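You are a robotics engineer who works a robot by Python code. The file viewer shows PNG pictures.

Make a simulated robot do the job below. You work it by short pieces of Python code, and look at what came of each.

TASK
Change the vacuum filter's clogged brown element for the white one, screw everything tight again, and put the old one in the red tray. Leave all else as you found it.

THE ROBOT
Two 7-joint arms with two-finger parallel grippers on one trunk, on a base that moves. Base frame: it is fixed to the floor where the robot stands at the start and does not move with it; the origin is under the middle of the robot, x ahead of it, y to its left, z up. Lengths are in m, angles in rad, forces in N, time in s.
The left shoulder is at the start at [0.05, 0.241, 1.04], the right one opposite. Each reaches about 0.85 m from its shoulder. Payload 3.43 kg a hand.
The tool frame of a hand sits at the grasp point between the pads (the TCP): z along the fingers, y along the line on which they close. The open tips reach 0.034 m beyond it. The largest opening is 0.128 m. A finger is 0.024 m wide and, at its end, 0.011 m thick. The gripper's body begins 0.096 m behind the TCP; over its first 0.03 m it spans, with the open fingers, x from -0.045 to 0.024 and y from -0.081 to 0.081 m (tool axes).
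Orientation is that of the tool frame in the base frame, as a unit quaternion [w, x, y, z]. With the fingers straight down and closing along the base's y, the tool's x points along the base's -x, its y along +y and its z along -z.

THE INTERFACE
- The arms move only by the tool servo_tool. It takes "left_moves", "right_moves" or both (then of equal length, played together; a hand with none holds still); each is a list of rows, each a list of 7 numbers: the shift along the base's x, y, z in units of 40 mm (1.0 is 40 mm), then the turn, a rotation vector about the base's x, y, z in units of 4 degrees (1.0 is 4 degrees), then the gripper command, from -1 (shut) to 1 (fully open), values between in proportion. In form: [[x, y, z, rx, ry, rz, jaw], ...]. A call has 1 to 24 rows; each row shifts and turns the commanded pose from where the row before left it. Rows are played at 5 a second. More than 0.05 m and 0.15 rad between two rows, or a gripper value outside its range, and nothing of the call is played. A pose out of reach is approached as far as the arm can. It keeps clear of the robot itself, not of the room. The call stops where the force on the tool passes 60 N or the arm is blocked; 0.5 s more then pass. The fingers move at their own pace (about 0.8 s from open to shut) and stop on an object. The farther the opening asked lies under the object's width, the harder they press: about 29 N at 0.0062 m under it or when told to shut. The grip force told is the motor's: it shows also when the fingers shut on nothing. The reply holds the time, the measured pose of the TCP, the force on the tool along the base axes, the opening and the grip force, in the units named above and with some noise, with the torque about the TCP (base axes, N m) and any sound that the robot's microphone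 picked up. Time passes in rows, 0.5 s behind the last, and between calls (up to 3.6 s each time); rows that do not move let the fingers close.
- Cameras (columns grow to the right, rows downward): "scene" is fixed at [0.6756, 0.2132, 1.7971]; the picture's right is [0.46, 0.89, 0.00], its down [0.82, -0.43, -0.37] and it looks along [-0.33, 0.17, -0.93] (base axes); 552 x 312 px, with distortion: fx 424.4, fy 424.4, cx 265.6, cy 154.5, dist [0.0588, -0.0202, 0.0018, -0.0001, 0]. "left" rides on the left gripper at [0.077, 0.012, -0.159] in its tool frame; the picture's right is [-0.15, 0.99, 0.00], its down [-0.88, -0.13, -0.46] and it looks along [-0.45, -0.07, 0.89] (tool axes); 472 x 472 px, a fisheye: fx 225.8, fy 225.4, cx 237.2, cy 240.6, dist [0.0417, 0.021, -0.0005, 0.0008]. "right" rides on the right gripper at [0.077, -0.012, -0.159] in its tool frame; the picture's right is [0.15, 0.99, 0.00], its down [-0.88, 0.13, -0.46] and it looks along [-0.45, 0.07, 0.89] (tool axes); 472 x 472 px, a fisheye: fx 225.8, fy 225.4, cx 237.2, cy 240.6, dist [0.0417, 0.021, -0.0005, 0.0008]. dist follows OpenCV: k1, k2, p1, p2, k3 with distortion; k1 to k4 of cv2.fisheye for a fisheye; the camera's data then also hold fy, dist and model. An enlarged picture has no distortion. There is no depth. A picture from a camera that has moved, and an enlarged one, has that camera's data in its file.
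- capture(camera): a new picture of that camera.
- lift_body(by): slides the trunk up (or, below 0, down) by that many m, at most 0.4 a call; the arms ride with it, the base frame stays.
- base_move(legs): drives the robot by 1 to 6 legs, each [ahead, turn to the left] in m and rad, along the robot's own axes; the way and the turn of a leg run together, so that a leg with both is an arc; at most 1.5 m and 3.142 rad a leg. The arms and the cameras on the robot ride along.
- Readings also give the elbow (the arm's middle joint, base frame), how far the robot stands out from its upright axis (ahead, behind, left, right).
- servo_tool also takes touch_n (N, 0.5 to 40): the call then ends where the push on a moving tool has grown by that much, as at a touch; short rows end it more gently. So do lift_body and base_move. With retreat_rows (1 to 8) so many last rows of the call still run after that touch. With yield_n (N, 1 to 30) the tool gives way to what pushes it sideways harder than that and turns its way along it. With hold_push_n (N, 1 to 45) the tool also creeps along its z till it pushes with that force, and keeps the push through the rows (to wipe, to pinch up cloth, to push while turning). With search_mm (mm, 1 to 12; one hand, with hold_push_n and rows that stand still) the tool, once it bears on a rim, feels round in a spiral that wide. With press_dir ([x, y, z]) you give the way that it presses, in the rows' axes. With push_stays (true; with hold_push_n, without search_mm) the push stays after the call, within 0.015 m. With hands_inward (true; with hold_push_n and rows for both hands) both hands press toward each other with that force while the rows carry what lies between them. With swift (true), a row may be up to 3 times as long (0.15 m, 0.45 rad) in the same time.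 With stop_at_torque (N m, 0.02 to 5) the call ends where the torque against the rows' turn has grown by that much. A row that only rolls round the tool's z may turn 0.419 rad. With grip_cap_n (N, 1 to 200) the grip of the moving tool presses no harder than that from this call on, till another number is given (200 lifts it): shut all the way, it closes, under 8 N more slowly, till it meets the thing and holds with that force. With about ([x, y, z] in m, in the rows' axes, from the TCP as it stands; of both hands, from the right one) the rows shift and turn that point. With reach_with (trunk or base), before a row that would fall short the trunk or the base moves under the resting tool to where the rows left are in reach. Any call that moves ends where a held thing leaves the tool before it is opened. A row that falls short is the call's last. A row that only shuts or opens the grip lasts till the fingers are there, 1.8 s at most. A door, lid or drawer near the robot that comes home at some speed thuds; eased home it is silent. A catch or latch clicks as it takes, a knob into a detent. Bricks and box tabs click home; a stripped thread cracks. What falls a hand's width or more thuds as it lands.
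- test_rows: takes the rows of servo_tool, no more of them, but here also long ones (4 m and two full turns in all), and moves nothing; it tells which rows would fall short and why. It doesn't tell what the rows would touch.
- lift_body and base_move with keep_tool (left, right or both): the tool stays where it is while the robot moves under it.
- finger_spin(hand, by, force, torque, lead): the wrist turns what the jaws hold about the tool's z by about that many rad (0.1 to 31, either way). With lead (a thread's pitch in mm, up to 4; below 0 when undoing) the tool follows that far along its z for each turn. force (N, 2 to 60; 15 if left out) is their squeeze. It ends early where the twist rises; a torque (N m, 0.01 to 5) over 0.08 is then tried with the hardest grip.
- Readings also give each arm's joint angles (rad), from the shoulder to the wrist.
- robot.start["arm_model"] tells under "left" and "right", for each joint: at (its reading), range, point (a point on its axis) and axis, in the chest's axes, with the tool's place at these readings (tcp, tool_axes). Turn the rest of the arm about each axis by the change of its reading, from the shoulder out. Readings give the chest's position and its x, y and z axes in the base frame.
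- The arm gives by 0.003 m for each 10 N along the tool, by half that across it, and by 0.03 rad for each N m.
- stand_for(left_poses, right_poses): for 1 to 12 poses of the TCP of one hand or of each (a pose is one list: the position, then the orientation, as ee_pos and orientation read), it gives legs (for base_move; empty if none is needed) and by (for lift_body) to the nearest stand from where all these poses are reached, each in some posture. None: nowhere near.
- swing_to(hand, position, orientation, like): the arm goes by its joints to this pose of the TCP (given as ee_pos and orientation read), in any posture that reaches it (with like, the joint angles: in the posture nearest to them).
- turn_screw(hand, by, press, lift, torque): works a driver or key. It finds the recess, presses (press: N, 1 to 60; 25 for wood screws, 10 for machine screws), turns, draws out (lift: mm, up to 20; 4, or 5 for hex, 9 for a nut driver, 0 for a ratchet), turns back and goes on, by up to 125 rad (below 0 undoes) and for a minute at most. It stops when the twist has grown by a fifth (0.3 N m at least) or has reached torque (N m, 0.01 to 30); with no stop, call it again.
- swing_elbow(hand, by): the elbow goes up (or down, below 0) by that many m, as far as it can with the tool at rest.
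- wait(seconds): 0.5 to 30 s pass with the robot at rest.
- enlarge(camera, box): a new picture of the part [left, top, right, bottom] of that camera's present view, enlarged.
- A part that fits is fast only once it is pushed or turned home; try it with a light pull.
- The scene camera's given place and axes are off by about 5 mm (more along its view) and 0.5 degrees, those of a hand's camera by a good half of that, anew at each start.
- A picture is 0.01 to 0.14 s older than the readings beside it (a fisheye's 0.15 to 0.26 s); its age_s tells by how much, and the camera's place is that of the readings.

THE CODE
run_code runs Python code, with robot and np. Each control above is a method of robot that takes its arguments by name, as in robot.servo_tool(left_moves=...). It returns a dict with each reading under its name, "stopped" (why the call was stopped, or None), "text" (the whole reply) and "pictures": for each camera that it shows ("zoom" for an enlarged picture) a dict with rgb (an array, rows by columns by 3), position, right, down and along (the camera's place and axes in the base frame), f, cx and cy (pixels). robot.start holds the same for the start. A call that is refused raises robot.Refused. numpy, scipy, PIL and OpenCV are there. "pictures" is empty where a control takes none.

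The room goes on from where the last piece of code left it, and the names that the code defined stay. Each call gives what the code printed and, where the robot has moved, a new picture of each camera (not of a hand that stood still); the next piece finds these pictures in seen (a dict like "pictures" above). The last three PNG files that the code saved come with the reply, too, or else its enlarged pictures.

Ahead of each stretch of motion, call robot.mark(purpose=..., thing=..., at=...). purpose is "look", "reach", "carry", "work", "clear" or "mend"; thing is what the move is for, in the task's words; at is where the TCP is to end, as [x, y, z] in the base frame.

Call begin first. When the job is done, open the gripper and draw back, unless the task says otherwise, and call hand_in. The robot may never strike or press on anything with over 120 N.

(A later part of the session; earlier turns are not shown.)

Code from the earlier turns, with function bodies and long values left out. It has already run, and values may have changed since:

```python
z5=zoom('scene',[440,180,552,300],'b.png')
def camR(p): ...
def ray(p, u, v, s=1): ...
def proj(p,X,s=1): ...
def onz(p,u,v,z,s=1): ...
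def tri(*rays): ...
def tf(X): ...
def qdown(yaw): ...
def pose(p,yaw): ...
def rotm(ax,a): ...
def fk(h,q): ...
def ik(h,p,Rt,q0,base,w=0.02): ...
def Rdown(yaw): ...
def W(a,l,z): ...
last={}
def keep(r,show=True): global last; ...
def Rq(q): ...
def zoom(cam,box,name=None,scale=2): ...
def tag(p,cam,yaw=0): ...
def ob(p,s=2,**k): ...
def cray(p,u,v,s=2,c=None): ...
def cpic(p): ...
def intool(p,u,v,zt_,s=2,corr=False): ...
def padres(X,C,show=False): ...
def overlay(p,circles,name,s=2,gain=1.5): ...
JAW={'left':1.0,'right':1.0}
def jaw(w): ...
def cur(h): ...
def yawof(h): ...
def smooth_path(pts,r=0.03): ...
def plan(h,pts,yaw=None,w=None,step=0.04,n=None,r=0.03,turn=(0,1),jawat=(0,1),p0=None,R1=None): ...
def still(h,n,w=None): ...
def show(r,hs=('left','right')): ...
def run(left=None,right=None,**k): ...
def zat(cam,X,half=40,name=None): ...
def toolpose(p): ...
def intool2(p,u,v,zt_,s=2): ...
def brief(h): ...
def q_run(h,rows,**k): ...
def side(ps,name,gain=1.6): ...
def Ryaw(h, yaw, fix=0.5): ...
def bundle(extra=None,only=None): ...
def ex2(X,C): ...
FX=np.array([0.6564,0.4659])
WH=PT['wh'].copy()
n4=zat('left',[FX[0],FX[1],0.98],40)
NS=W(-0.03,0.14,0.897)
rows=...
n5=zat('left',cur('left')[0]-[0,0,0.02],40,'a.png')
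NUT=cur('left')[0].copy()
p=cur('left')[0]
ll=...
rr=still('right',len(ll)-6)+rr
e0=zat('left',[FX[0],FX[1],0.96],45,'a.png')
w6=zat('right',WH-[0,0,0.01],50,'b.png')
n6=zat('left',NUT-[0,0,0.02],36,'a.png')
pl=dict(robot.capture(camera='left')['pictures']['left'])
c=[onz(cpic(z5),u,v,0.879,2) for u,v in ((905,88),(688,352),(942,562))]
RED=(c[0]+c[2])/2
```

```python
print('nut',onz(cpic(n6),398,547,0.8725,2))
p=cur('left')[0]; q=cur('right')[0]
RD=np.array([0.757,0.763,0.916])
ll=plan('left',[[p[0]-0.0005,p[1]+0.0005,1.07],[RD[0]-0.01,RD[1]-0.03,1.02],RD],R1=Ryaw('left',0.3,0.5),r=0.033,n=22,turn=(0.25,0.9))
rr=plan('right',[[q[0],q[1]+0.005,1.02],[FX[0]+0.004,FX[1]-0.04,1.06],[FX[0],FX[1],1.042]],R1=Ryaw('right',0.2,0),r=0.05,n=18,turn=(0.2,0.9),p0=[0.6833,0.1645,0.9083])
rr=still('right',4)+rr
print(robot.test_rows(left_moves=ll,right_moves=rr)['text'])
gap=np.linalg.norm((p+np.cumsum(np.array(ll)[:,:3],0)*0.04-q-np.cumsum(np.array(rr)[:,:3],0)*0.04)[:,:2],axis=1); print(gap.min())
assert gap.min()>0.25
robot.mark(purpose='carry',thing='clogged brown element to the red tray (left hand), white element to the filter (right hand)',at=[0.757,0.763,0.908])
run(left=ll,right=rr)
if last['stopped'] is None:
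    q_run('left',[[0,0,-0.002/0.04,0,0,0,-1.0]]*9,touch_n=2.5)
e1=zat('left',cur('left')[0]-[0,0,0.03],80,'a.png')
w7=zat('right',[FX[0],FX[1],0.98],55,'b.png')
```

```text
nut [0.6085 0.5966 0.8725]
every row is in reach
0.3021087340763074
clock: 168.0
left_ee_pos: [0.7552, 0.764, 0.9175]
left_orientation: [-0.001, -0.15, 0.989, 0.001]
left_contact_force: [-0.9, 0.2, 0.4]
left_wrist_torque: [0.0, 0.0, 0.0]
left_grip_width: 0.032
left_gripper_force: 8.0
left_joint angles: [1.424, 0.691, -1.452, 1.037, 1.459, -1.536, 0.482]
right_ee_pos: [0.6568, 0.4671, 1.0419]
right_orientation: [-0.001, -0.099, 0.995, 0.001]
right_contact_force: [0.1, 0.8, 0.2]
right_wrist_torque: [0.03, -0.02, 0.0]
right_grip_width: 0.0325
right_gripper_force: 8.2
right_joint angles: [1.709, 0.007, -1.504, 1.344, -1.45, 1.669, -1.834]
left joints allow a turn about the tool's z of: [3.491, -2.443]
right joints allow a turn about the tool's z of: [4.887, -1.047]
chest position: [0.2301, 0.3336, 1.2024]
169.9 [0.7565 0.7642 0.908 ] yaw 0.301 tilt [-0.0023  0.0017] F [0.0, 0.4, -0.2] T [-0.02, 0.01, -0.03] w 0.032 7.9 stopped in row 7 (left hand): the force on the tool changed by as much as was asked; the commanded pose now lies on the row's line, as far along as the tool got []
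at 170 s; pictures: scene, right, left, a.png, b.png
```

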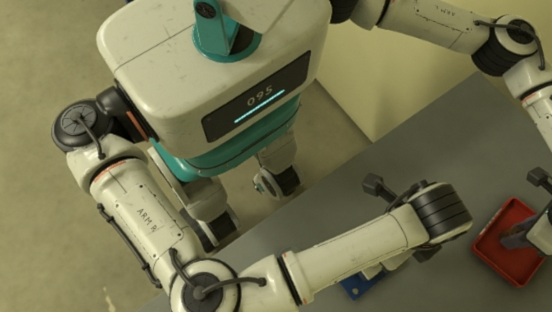

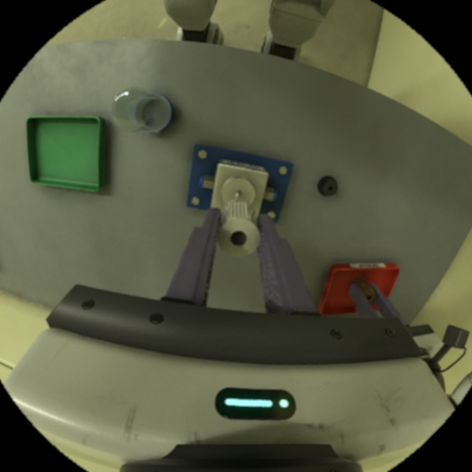

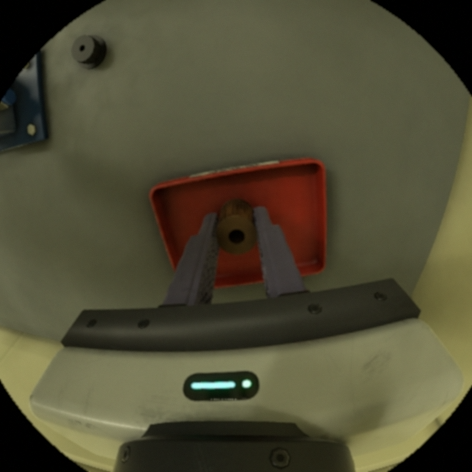

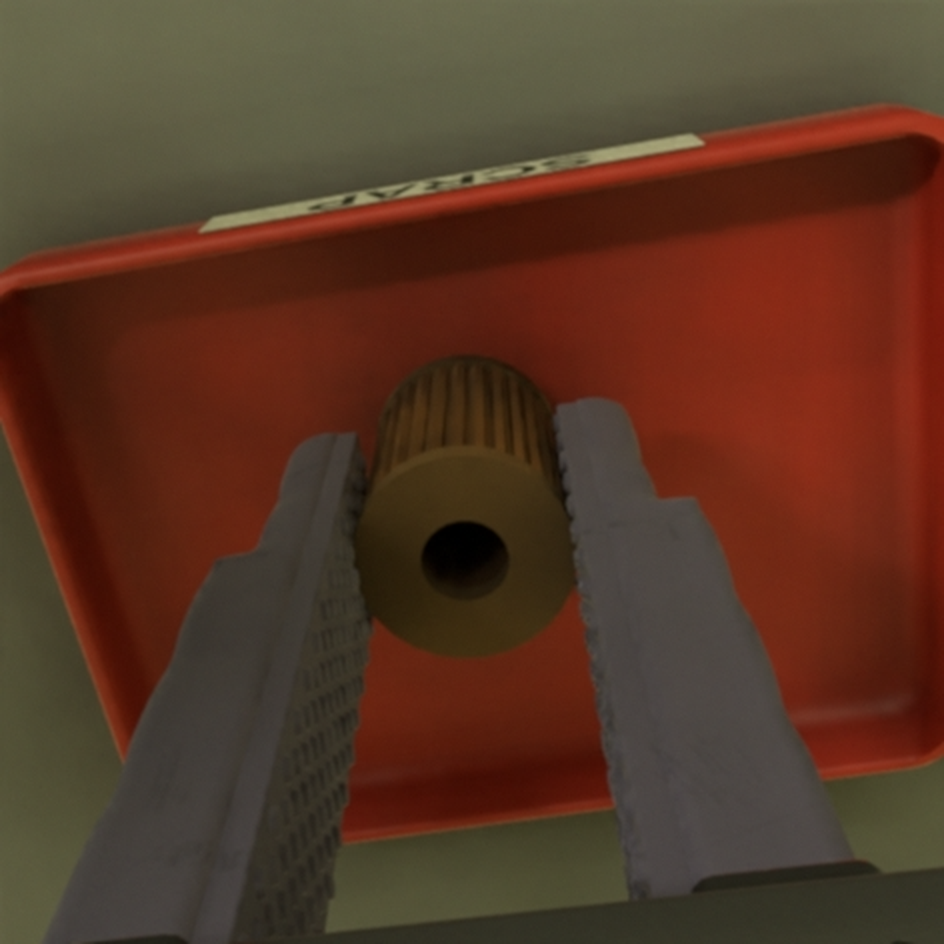

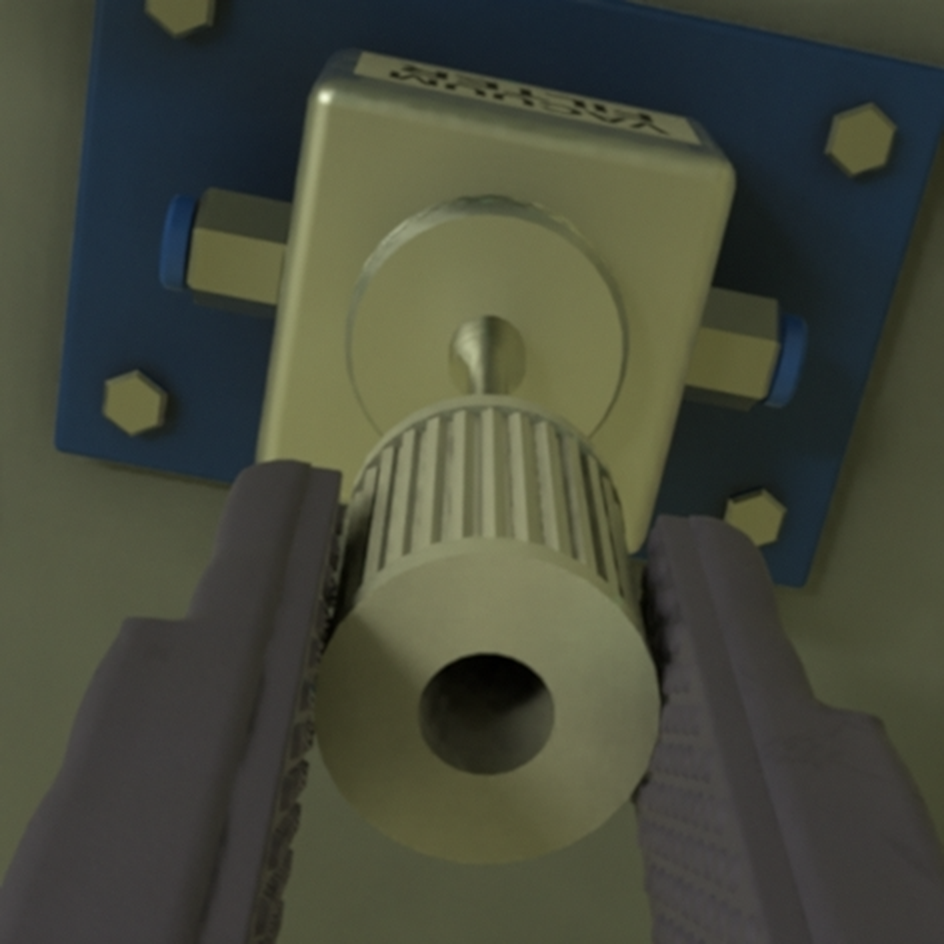

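```python
print('white in tool',intool2(w7,486,713,-0.0011))
ob(w7,b1=(861,139),b3=(134,402),b4=(754,518))
n7=zat('right',NUT-[0,0,0.02],36); n8=zat('left',NUT-[0,0,0.02],30); side([n7,n8],'c.png')
p=cur('left')[0]
robot.mark(purpose='clear',thing='clogged brown element in the red tray',at=[0.63,0.71,0.99])
rows=still('left',1,0.055); JAW['left']=jaw(0.055)
rows+=plan('left',[[p[0],p[1],0.99],[0.63,0.71,0.99]],R1=Ryaw('left',-0.1,0),r=0.025,step=0.03,turn=(0.35,1))
q_run('left',rows)
q=cur('right')[0]
robot.mark(purpose='carry',thing='white element onto the stud',at=[0.657,0.466,0.966])
dxy=np.array([0.6571,0.4661])-np.array([0.6566,0.4666])
rows=[[dxy[0]/0.08,dxy[1]/0.08,-0.004/0.04,0,0,0,-1.0]]*2+[[0,0,-0.005/0.04,0,0,0,-1.0]]*12+[[0,0,-0.002/0.04,0,0,0,-1.0]]*8
q_run('right',rows,touch_n=4)
w8=zat('right',[FX[0],FX[1],0.96],50,'a.png')
fl8=zat('left',[FX[0],FX[1],0.93],45,'b.png')
```

```text
white in tool [-0.0001 -0.0004 -0.0011]
172.7 [0.6296 0.709  0.9886] yaw -0.102 tilt [0.0021 0.0019] F [0.6, -0.3, -0.1] T [-0.01, 0.0, 0.03] w 0.0547 0.0 None []
177.4 [0.6567 0.4653 0.9653] yaw 0.198 tilt [-0.0002  0.002 ] F [-0.1, -0.4, 0.2] T [0.0, 0.02, -0.01] w 0.0325 8.3 stopped in row 21 (right hand): the force on the tool changed by as much as was asked; the commanded pose now lies on the row's line, as far along as the tool got []
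at 177 s; pictures: scene, right, left, c.png, a.png, b.png
```

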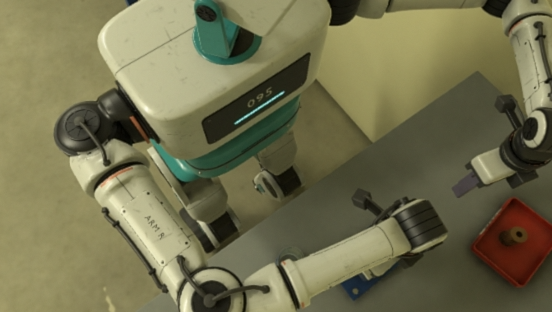

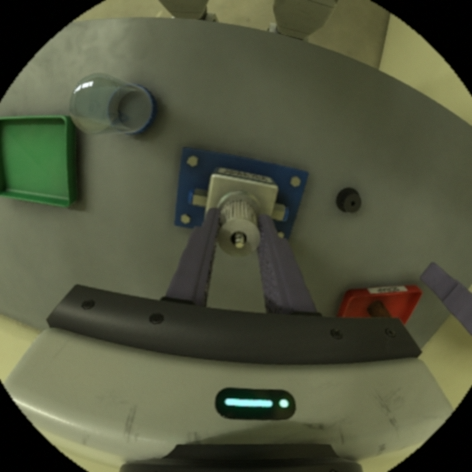

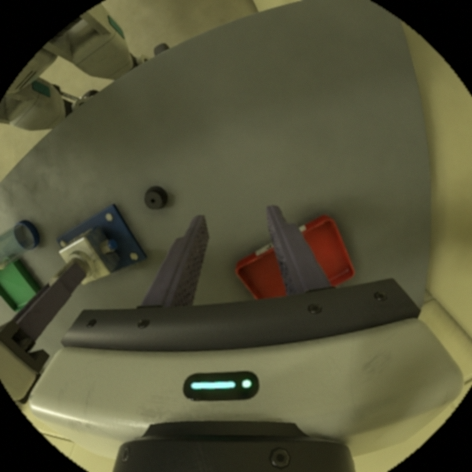

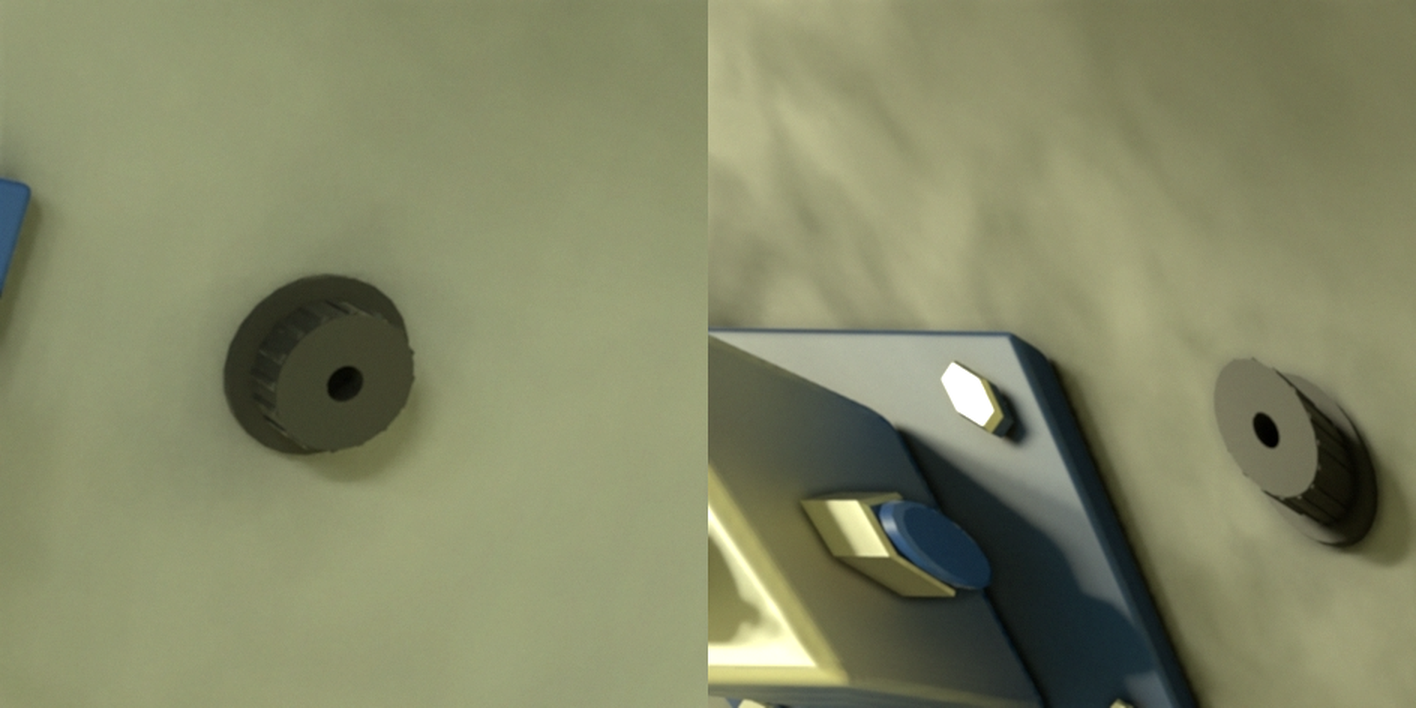

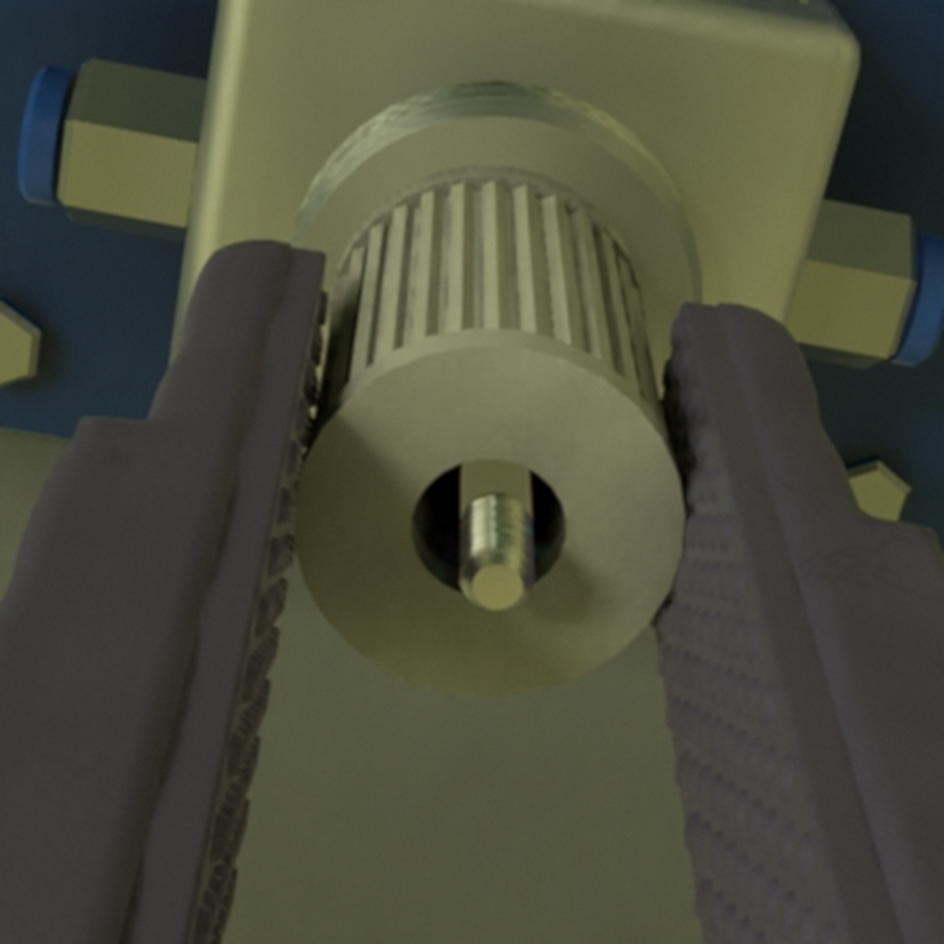

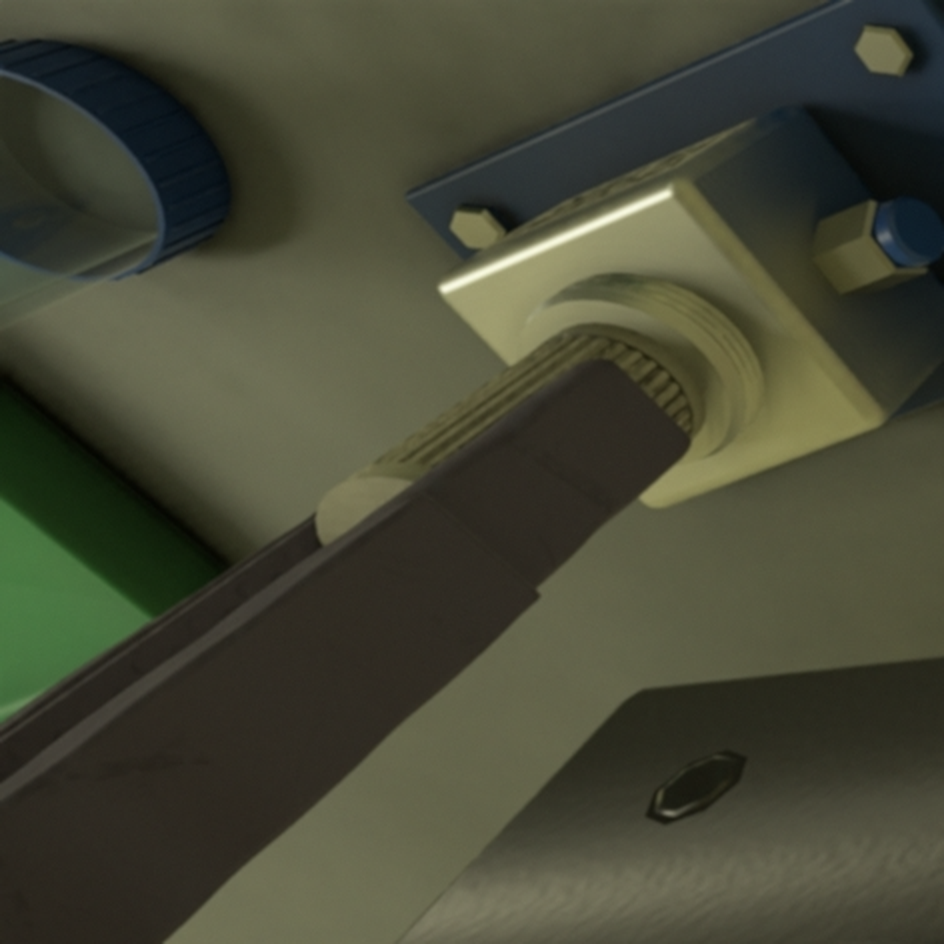

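```python
ob(n6,nt=(398,547)); ob(n7,s=1.5,nt=(345,383)); ob(n8,s=1.5,nt=(1266-708,430),b1=(968-708,394)); ob(w8,stud=(497,587)); ob(fl8,b1=(883,50),b2=(477,229))
PT=bundle(ex2)
NT=PT['nt'].copy()
q=cur('right')[0]
robot.mark(purpose='clear',thing='white element',at=[0.60,0.215,1.02])
q_run('right',still('right',1,0.055))
p=cur('left')[0]
rr=plan('right',[[q[0],q[1],1.045],[0.60,0.215,1.02]],R1=Ryaw('right',-0.25,0),w=0.078,r=0.028,step=0.035,turn=(0.25,1),jawat=(0.3,1))
ll=still('left',6)+plan('left',[[NT[0],NT[1],0.945],[NT[0],NT[1],0.8895]],R1=Ryaw('left',0.0,0),w=0.04,r=0.025,n=10,p0=[0.63,0.7095,0.989])
rr+= [[0.]*6+[rr[-1][6]]]*(len(ll)-len(rr))
gap=np.linalg.norm((p+np.cumsum(np.array(ll)[:,:3],0)*0.04-q-np.cumsum(np.array(rr)[:,:3],0)*0.04)[:,:2],axis=1); print(len(ll),len(rr),gap.min())
print(robot.test_rows(left_moves=ll,right_moves=rr)['text'])
assert gap.min()>0.235
robot.mark(purpose='reach',thing="filter's knurled nut",at=[float(NT[0]),float(NT[1]),0.8895])
run(left=ll,right=rr,grip_cap_n=200)
n9=zat('left',NT,40,'a.png')
fr9=zat('right',[FX[0],FX[1],0.95],40,'b.png')
```

```text
scene [-0.002   0.0019  0.0046 -0.0011 -0.0021  0.0001] [0.0028 0.0024 0.0033 0.0029 0.003  0.0037]
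left [-0.0001  0.0001 -0.0039  0.0027  0.0033 -0.0022] [0.0006 0.0003 0.001  0.0012 0.0017 0.0011]
right [-0.0008 -0.0003  0.0012  0.0024  0.0029  0.0075] [0.0005 0.0003 0.001  0.0011 0.0013 0.0011]
rms 0.42671376457849625
b1 [0.6119 0.52   0.867 ] [0.0004 0.0003 0.001 ]
b2 [0.6293 0.4011 0.867 ] [0.0004 0.0003 0.001 ]
b3 [0.7004 0.4114 0.8672] [0.0004 0.0003 0.0011]
b4 [0.6831 0.53   0.8671] [0.0004 0.0003 0.0011]
nh [0.6561 0.4657 0.9841] [0.0004 0.0003 0.0011]
nt [0.6084 0.5998 0.8716] [0.0004 0.0003 0.0011]
stud [0.6561 0.4657 0.9799] [0.0004 0.0002 0.001 ]
tc [0.3816 0.9775 0.8559] [0.0015 0.0036 0.0033]
wh [0.6828 0.1643 0.9097] [0.0005 0.0003 0.0011]
bolts mid [0.6562 0.4656 0.8671]
178.2 [0.6568 0.4653 0.9652] yaw 0.198 tilt [-0.0002  0.002 ] F [0.4, 0.3, 0.6] T [0.02, -0.01, 0.0] w 0.0555 0.1 None [('left_mean force', [-0.05, 0.04, -0.05]), ('right_mean force', [0.05, -0.54, 0.19])]
16 16 0.24497499786648358
every row is in reach
clock: 181.8
left_ee_pos: [0.6104, 0.5988, 0.8893]
left_orientation: [0.0, 0.001, 1.0, 0.003]
left_contact_force: [0.7, -0.8, -0.9]
left_wrist_torque: [0.01, -0.03, -0.02]
left_grip_width: 0.041
left_gripper_force: 0.1
left_joint angles: [1.344, 0.845, -1.529, 1.948, 1.379, -1.513, 0.946]
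right_ee_pos: [0.6016, 0.2135, 1.021]
right_orientation: [0.002, 0.123, 0.992, 0.002]
right_contact_force: [-0.5, 1.0, 0.4]
right_wrist_torque: [0.0, -0.01, 0.02]
right_grip_width: 0.0775
right_gripper_force: 0.0
right_joint angles: [1.688, 0.866, -1.48, 2.213, -1.407, 1.665, -1.379]
left joints allow a turn about the tool's z of: [3.84, -2.094]
right joints allow a turn about the tool's z of: [4.363, -1.571]
chest position: [0.2289, 0.3328, 1.1979]
at 182 s; pictures: scene, right, left, a.png, b.png
```

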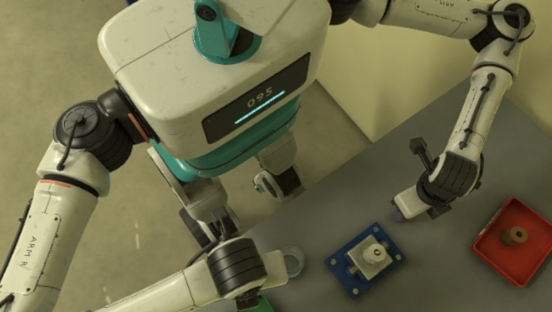

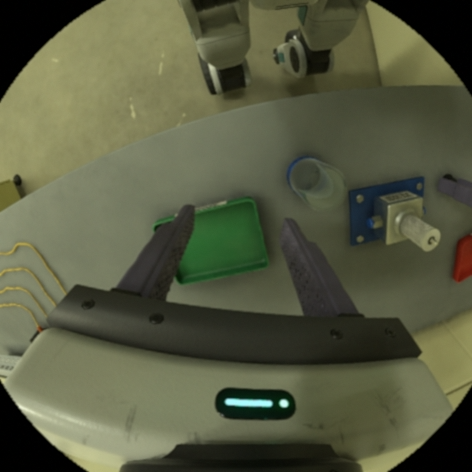

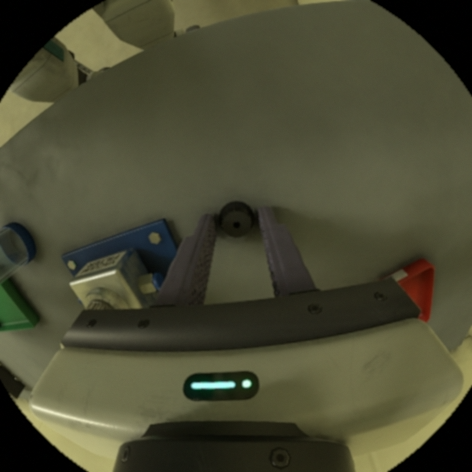

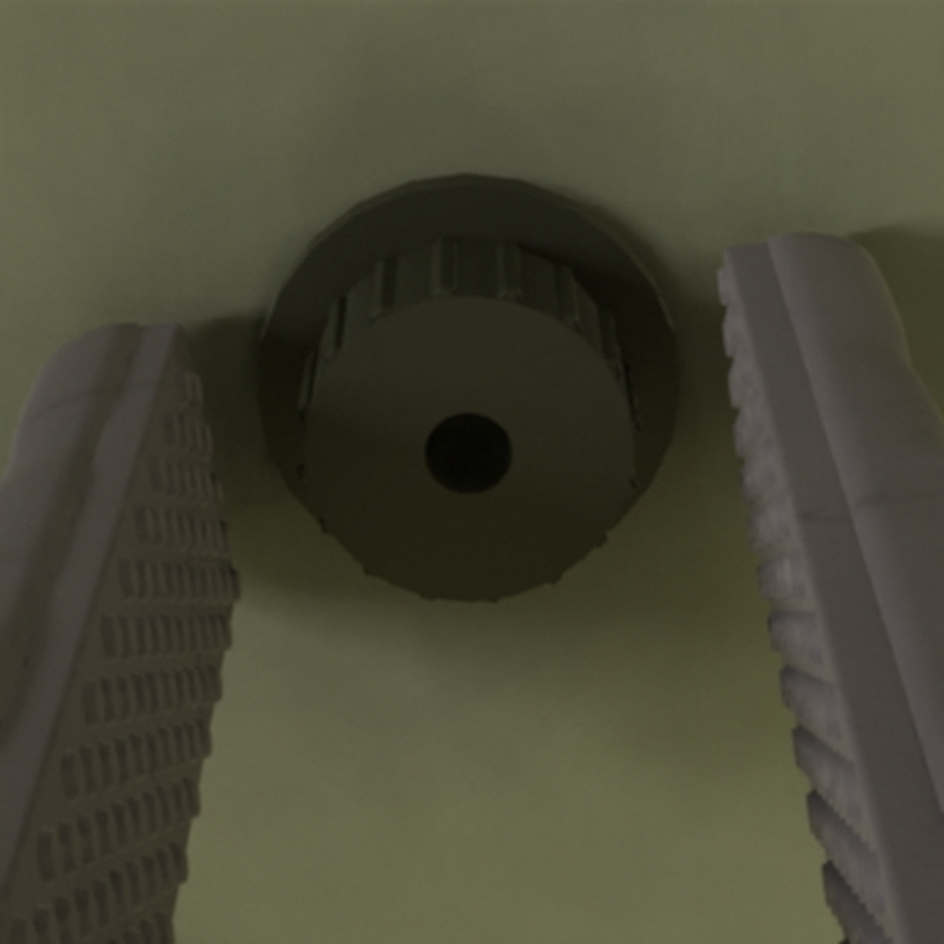

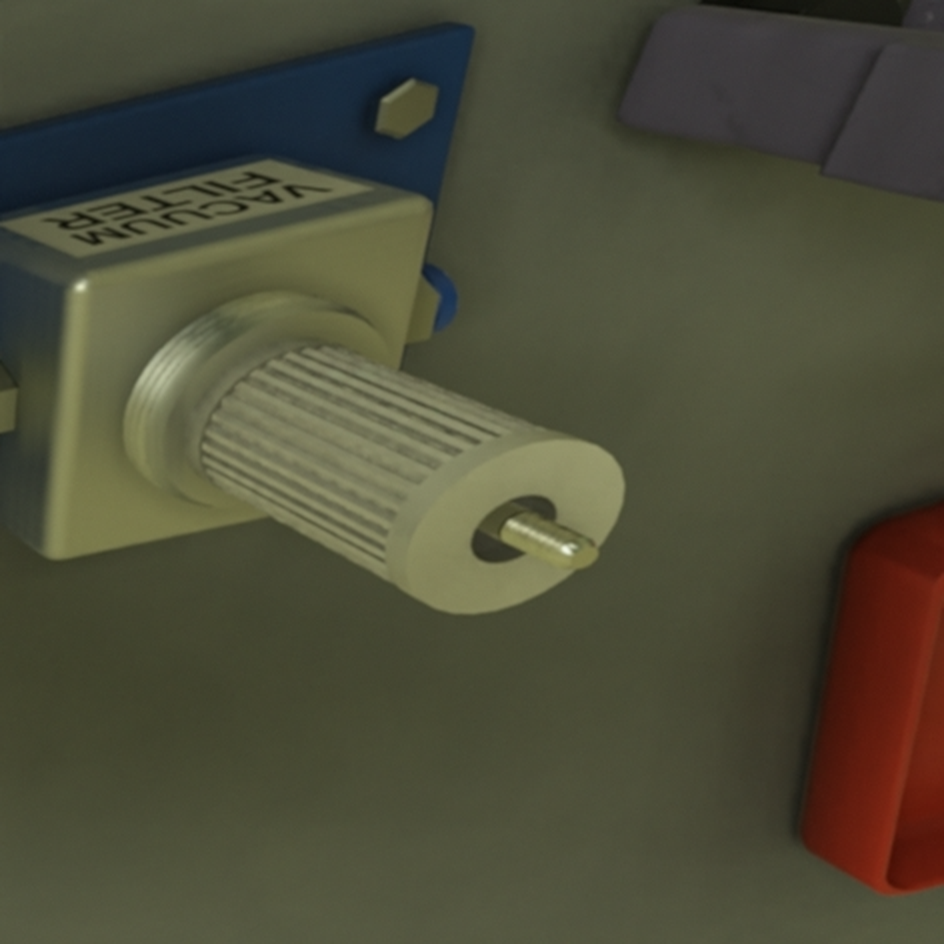

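```python
off=intool2(n9,468,453,0.0177); print('nut in tool',off,intool2(n5,471,506,0.0177),toolpose(n9)[0])
dv=cur('left')[1]@np.array([off[0],off[1],0])
q_run('left',[[dv[0]/0.04,dv[1]/0.04,-0.0008/0.04,0,0,0,jaw(0.032)],[0,0,0,0,0,0,-1.0]])
n10=zat('left',NT,40)
assert 0.020<last['left_grip_width']<0.027
p=cur('left')[0]; NZ=p[2]-NT[2]
ll=plan('left',[[p[0]+0.003,p[1]-0.008,1.045],[FX[0],FX[1],1.05],[FX[0],FX[1],1.02]],R1=Ryaw('left',0.9,0.5),r=0.028,step=0.03,turn=(0.3,0.9))
print(len(ll),robot.test_rows(left_moves=ll)['text'])
robot.mark(purpose='carry',thing="filter's knurled nut onto the stud",at=[float(FX[0]),float(FX[1]),1.005])
q_run('left',ll)
n11=zat('left',[FX[0],FX[1],0.99],40); side([n10,n11],'a.png')
fr10=zat('right',[FX[0],FX[1],0.98],24,'b.png')
print(last['left_joint angles'])
```

```text
nut in tool [0.0014 0.0002 0.0177] [-0.0001  0.0002  0.0177] [0.6087 0.5992 0.8886]
182.4 [0.6087 0.5994 0.8883] yaw -0.002 tilt [0.    0.006] F [0.4, 0.0, -0.2] T [-0.01, 0.02, -0.01] w 0.0221 28.9 None []
15 every row is in reach
185.7 [0.6557 0.4675 1.0201] yaw 0.907 tilt [ 0.0027 -0.0009] F [0.5, -0.2, 0.9] T [0.01, 0.0, -0.01] w 0.0221 29.0 None []
[1.618, 0.408, -1.442, 1.698, 1.63, -1.709, 2.044]
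at 186 s; pictures: scene, left, a.png, b.png
```

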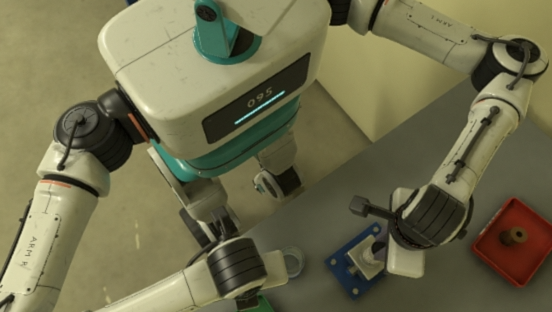

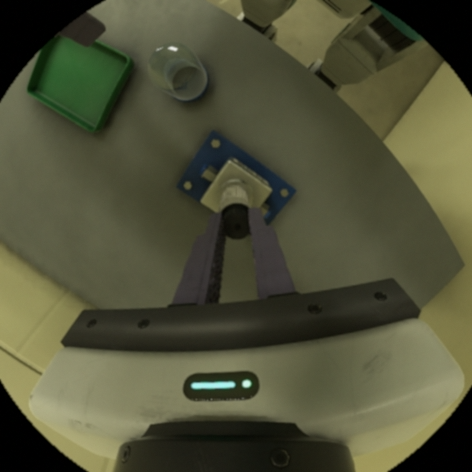

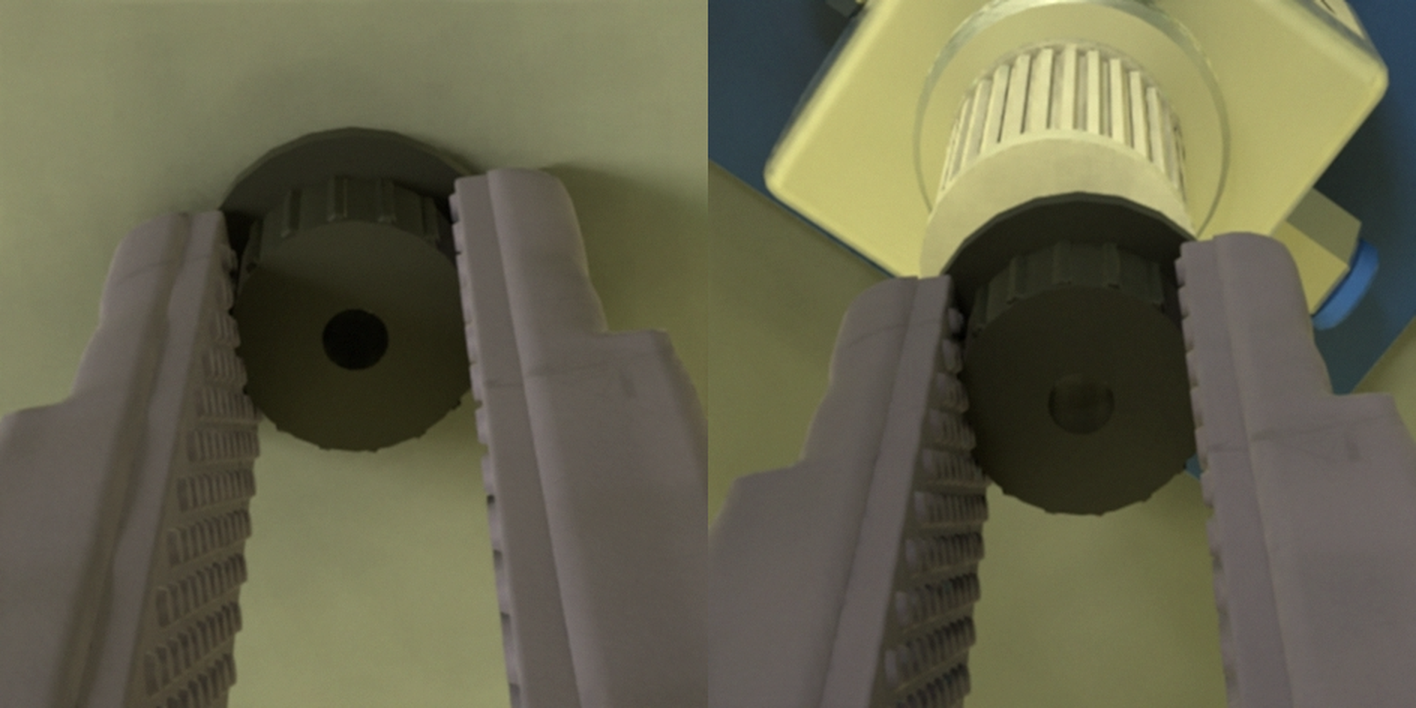

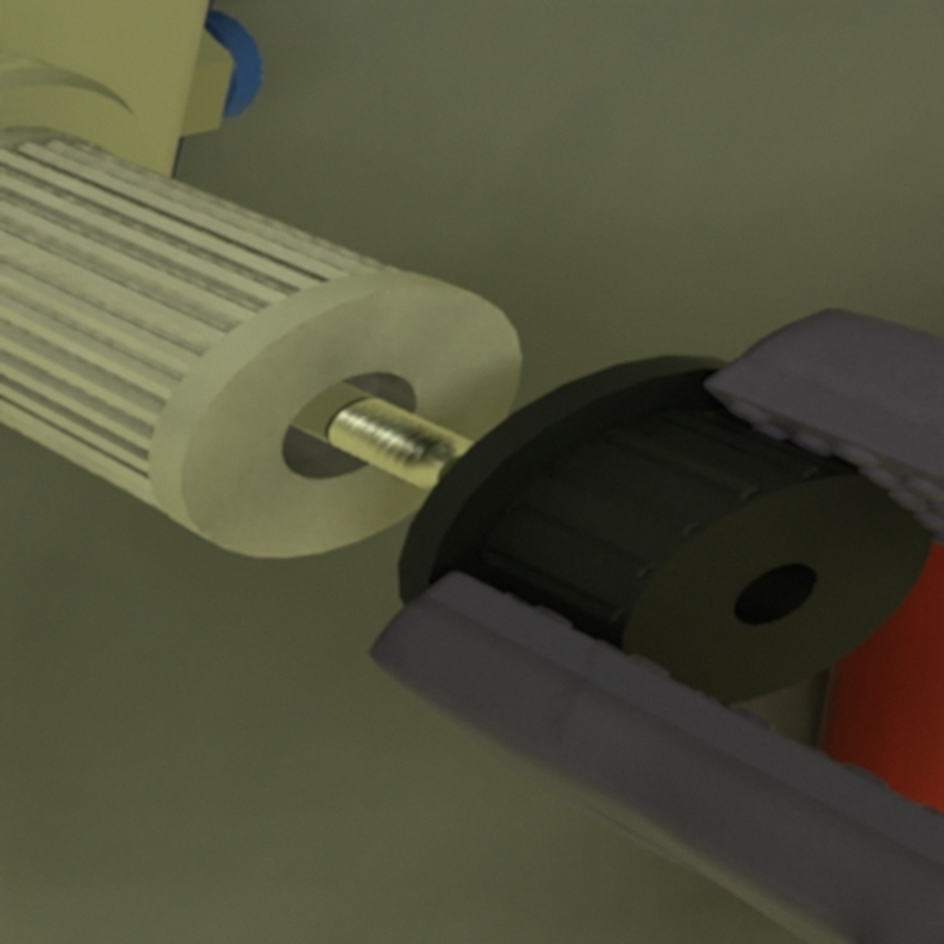

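```python
n12=zat('left',[FX[0],FX[1],0.91],68,'a.png')
fr11=zoom('right',[345,170,472,280],'b.png')
print(fr9['position'],fr10['position'],fr9['along'],fr10['along'])
```

```text
[0.5222 0.2209 1.1799] [0.5222 0.2209 1.1799] [ 0.4577 -0.0434 -0.888 ] [ 0.4575 -0.0431 -0.8881]
at 186 s; pictures: a.png, b.png
```

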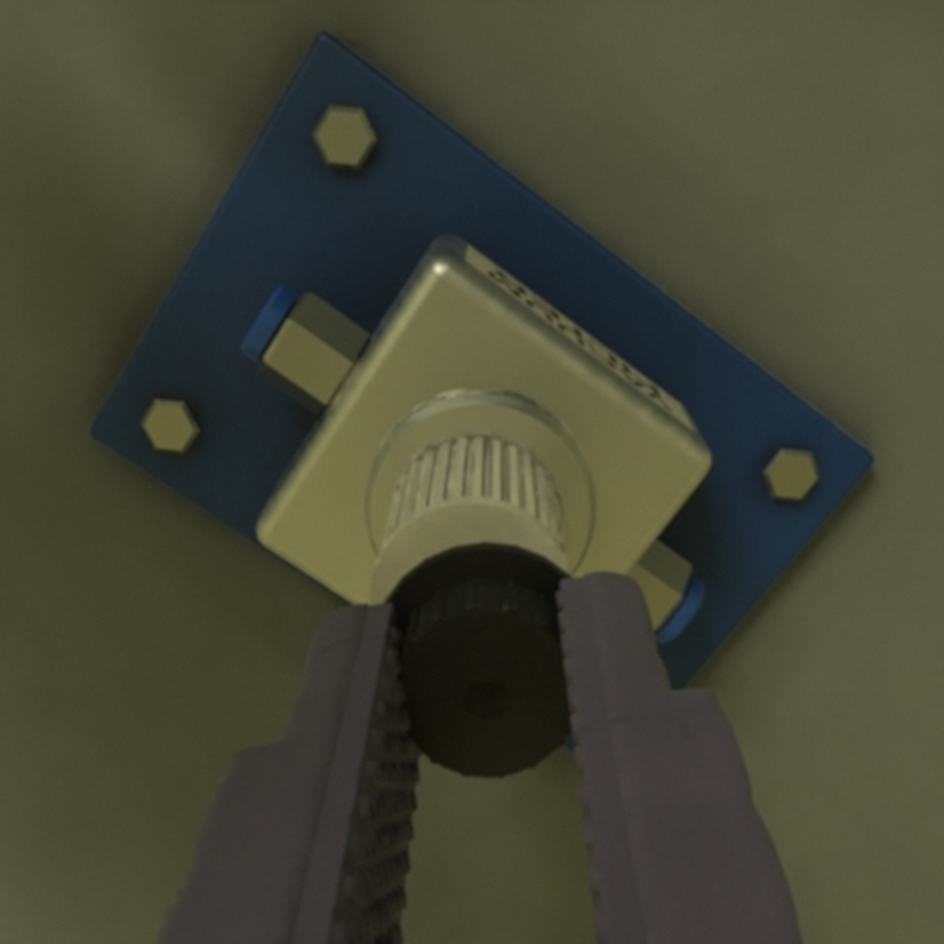

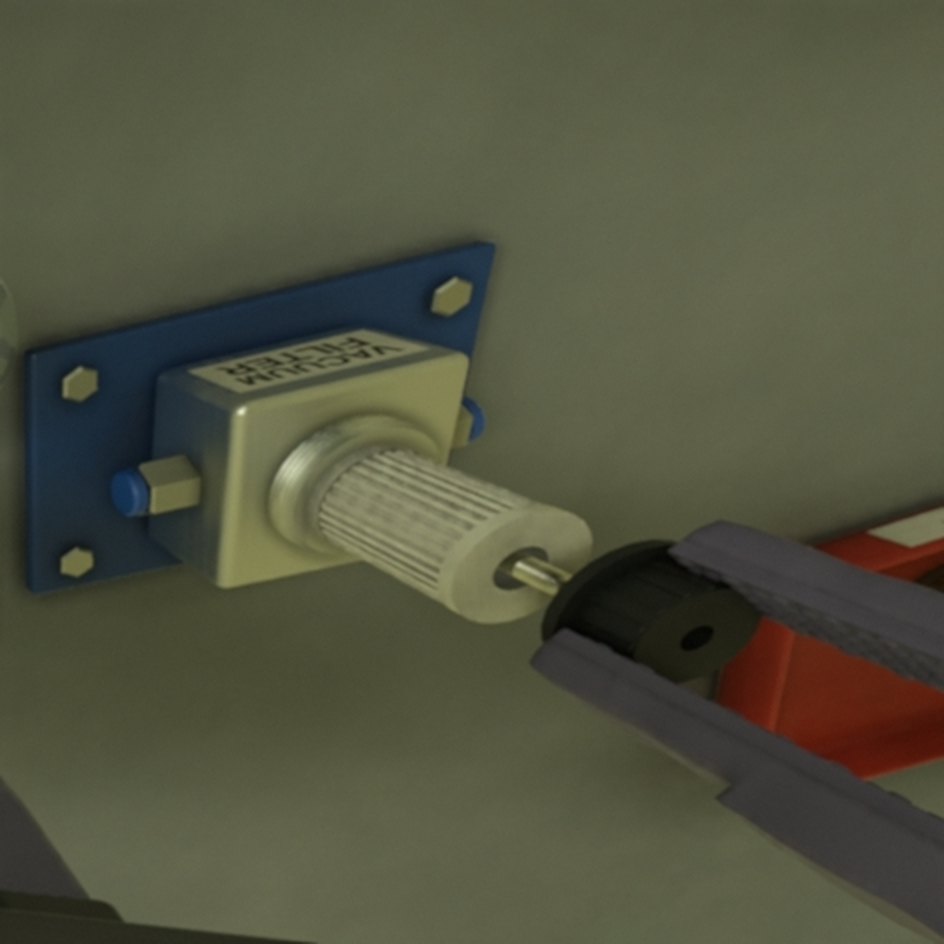

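```python
ob(n12,b2=(344,136),b3=(171,425),b1=(791,475)); ob(n11,s=1.5,na=(1081-708,404))
ob(fr11,b2=(80,384),b3=(77,562),b1=(452,297)); ob(fr10,na=(776,594)); ob(fr9,stud=(587,559))
PT=bundle(ex2)
print('offset',PT['na']-PT['stud'],toolpose(n12)[0],intool2(n11,(1081-708)/0.75,404/0.75,0.0167))
```

```text
scene [-0.0017  0.0012  0.0049 -0.0004 -0.0019  0.0003] [0.0028 0.0024 0.0033 0.0028 0.003  0.0036]
left [ 0.0001 -0.0001 -0.0043  0.0022  0.0034 -0.0028] [0.0006 0.0003 0.001  0.001  0.0016 0.0011]
right [-0.0006 -0.0003  0.0012  0.0023  0.0024  0.007 ] [0.0004 0.0003 0.001  0.001  0.0011 0.001 ]
rms 0.4557905742875072
b1 [0.6119 0.52   0.8671] [0.0003 0.0002 0.001 ]
b2 [0.6292 0.4011 0.8671] [0.0003 0.0003 0.001 ]
b3 [0.7003 0.4115 0.8673] [0.0004 0.0003 0.001 ]
b4 [0.683  0.53   0.8672] [0.0004 0.0003 0.001 ]
na [0.6547 0.4667 1.0065] [0.0004 0.0004 0.0011]
nh [0.656  0.4657 0.9843] [0.0004 0.0003 0.0011]
nt [0.6083 0.5998 0.8718] [0.0004 0.0003 0.0011]
stud [0.6561 0.4657 0.9799] [0.0003 0.0002 0.001 ]
tc [0.3812 0.9779 0.8563] [0.0015 0.0035 0.0032]
wh [0.6828 0.1643 0.9098] [0.0005 0.0003 0.0011]
bolts mid [0.6561 0.4657 0.8672]
offset [-0.0014  0.0011  0.0266] [0.6557 0.4675 1.0196] [-0.0004  0.0003  0.0167]
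at 186 s; pictures: none, as the robot has not moved
```

```python
q_run('left',[[0.0011/0.08,-0.0010/0.08,-0.006/0.08,0,0,0,-1.0]]*2)
n13=zat('left',[FX[0],FX[1],0.91],68); fr12=zat('right',[FX[0],FX[1],0.98],24,'b.png')
overlay(n13,[],'a.png',gain=2.2)
print(toolpose(n13)[0])
```

```text
186.4 [0.6566 0.4668 1.014 ] yaw 0.902 tilt [ 0.0027 -0.0009] F [0.7, -0.3, 0.8] T [0.0, 0.03, 0.03] w 0.0221 28.8 None []
[0.6574 0.4654 1.0135]
at 186 s; pictures: scene, left, b.png, a.png
```

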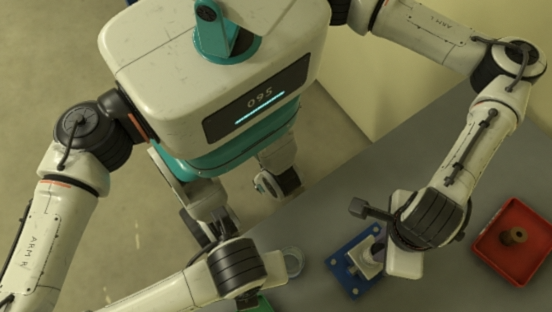

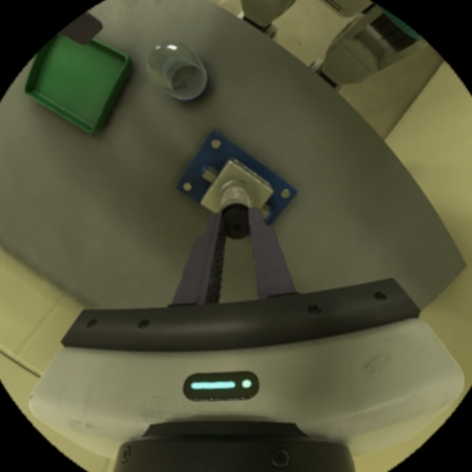

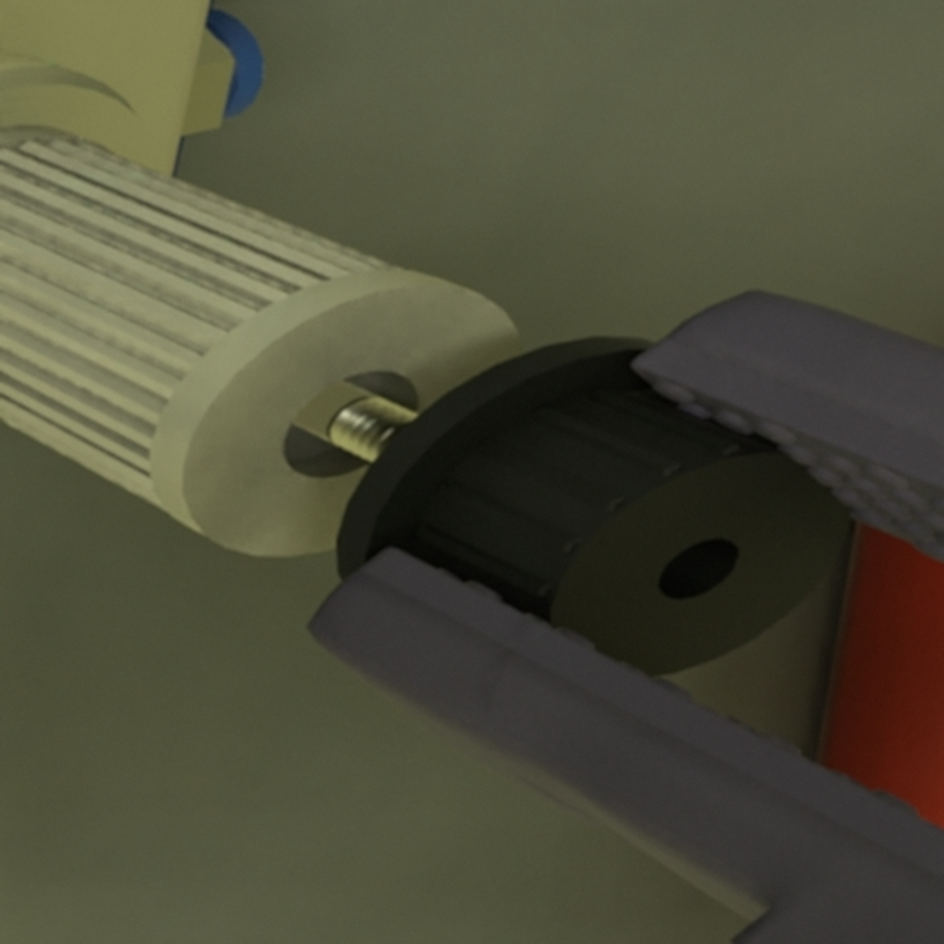

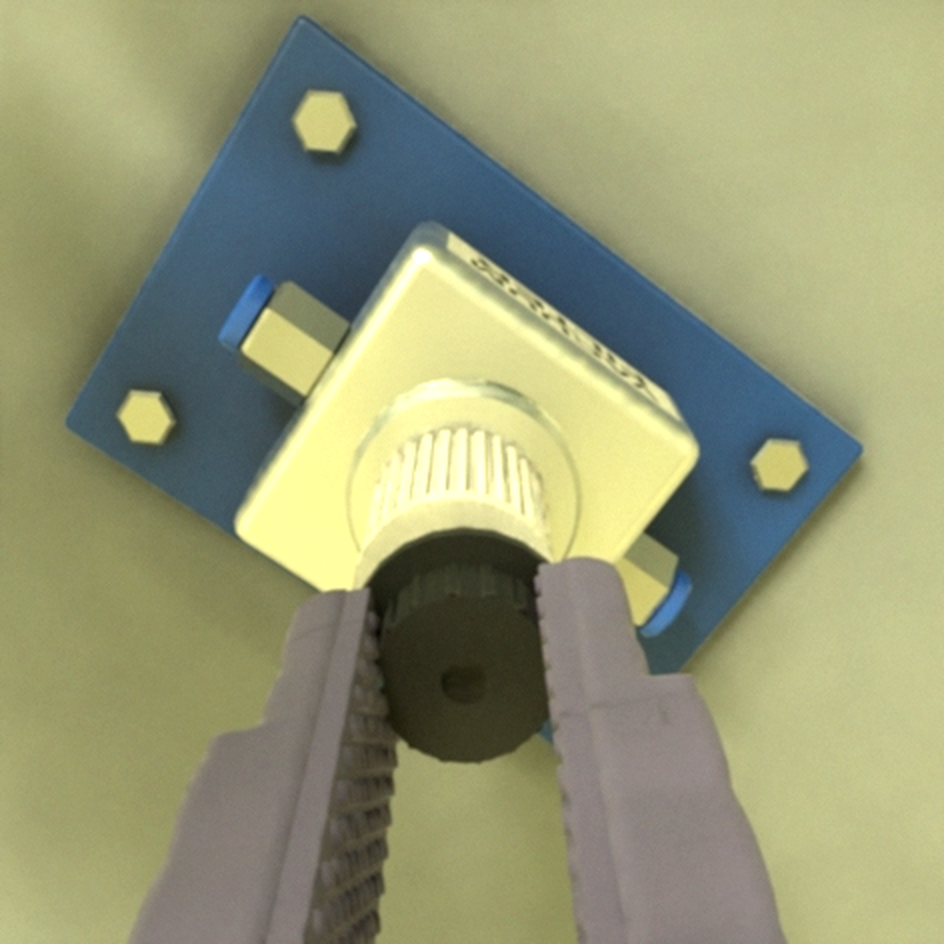

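```python
ob(n13,b2=(324,121),b3=(146,417),b1=(779,465),nb=(464,684)); ob(fr12,nb=(699,569))
import io,contextlib
with contextlib.redirect_stdout(io.StringIO()): PT=bundle(ex2)
off=PT['nb']-PT['stud']; print('offset',off,PT['na']-PT['stud'])
assert np.linalg.norm(off[:2])<0.0012
rows=[[-off[0]/0.08,-off[1]/0.08,-0.001/0.04,0,0,0,-1.0]]*2+[[0,0,-0.0012/0.04,0,0,0,-1.0]]*11
q_run('left',rows,touch_n=4)
fr13=zat('right',[FX[0],FX[1],0.98],24,'b.png'); n14=zat('left',[FX[0],FX[1],0.98],40); overlay(n14,[],'a.png',gain=1.6)
```

```text
offset [-0.0006  0.      0.0212] [-0.0014  0.0011  0.0265]
189.2 [0.6571 0.4662 1.0039] yaw 0.904 tilt [0. 0.] F [0.3, -0.4, -0.1] T [0.02, 0.05, -0.02] w 0.0221 29.4 stopped in row 12 (left hand): the force on the tool changed by as much as was asked; the commanded pose now lies on the row's line, as far along as the tool got []
at 189 s; pictures: scene, left, b.png, a.png
```

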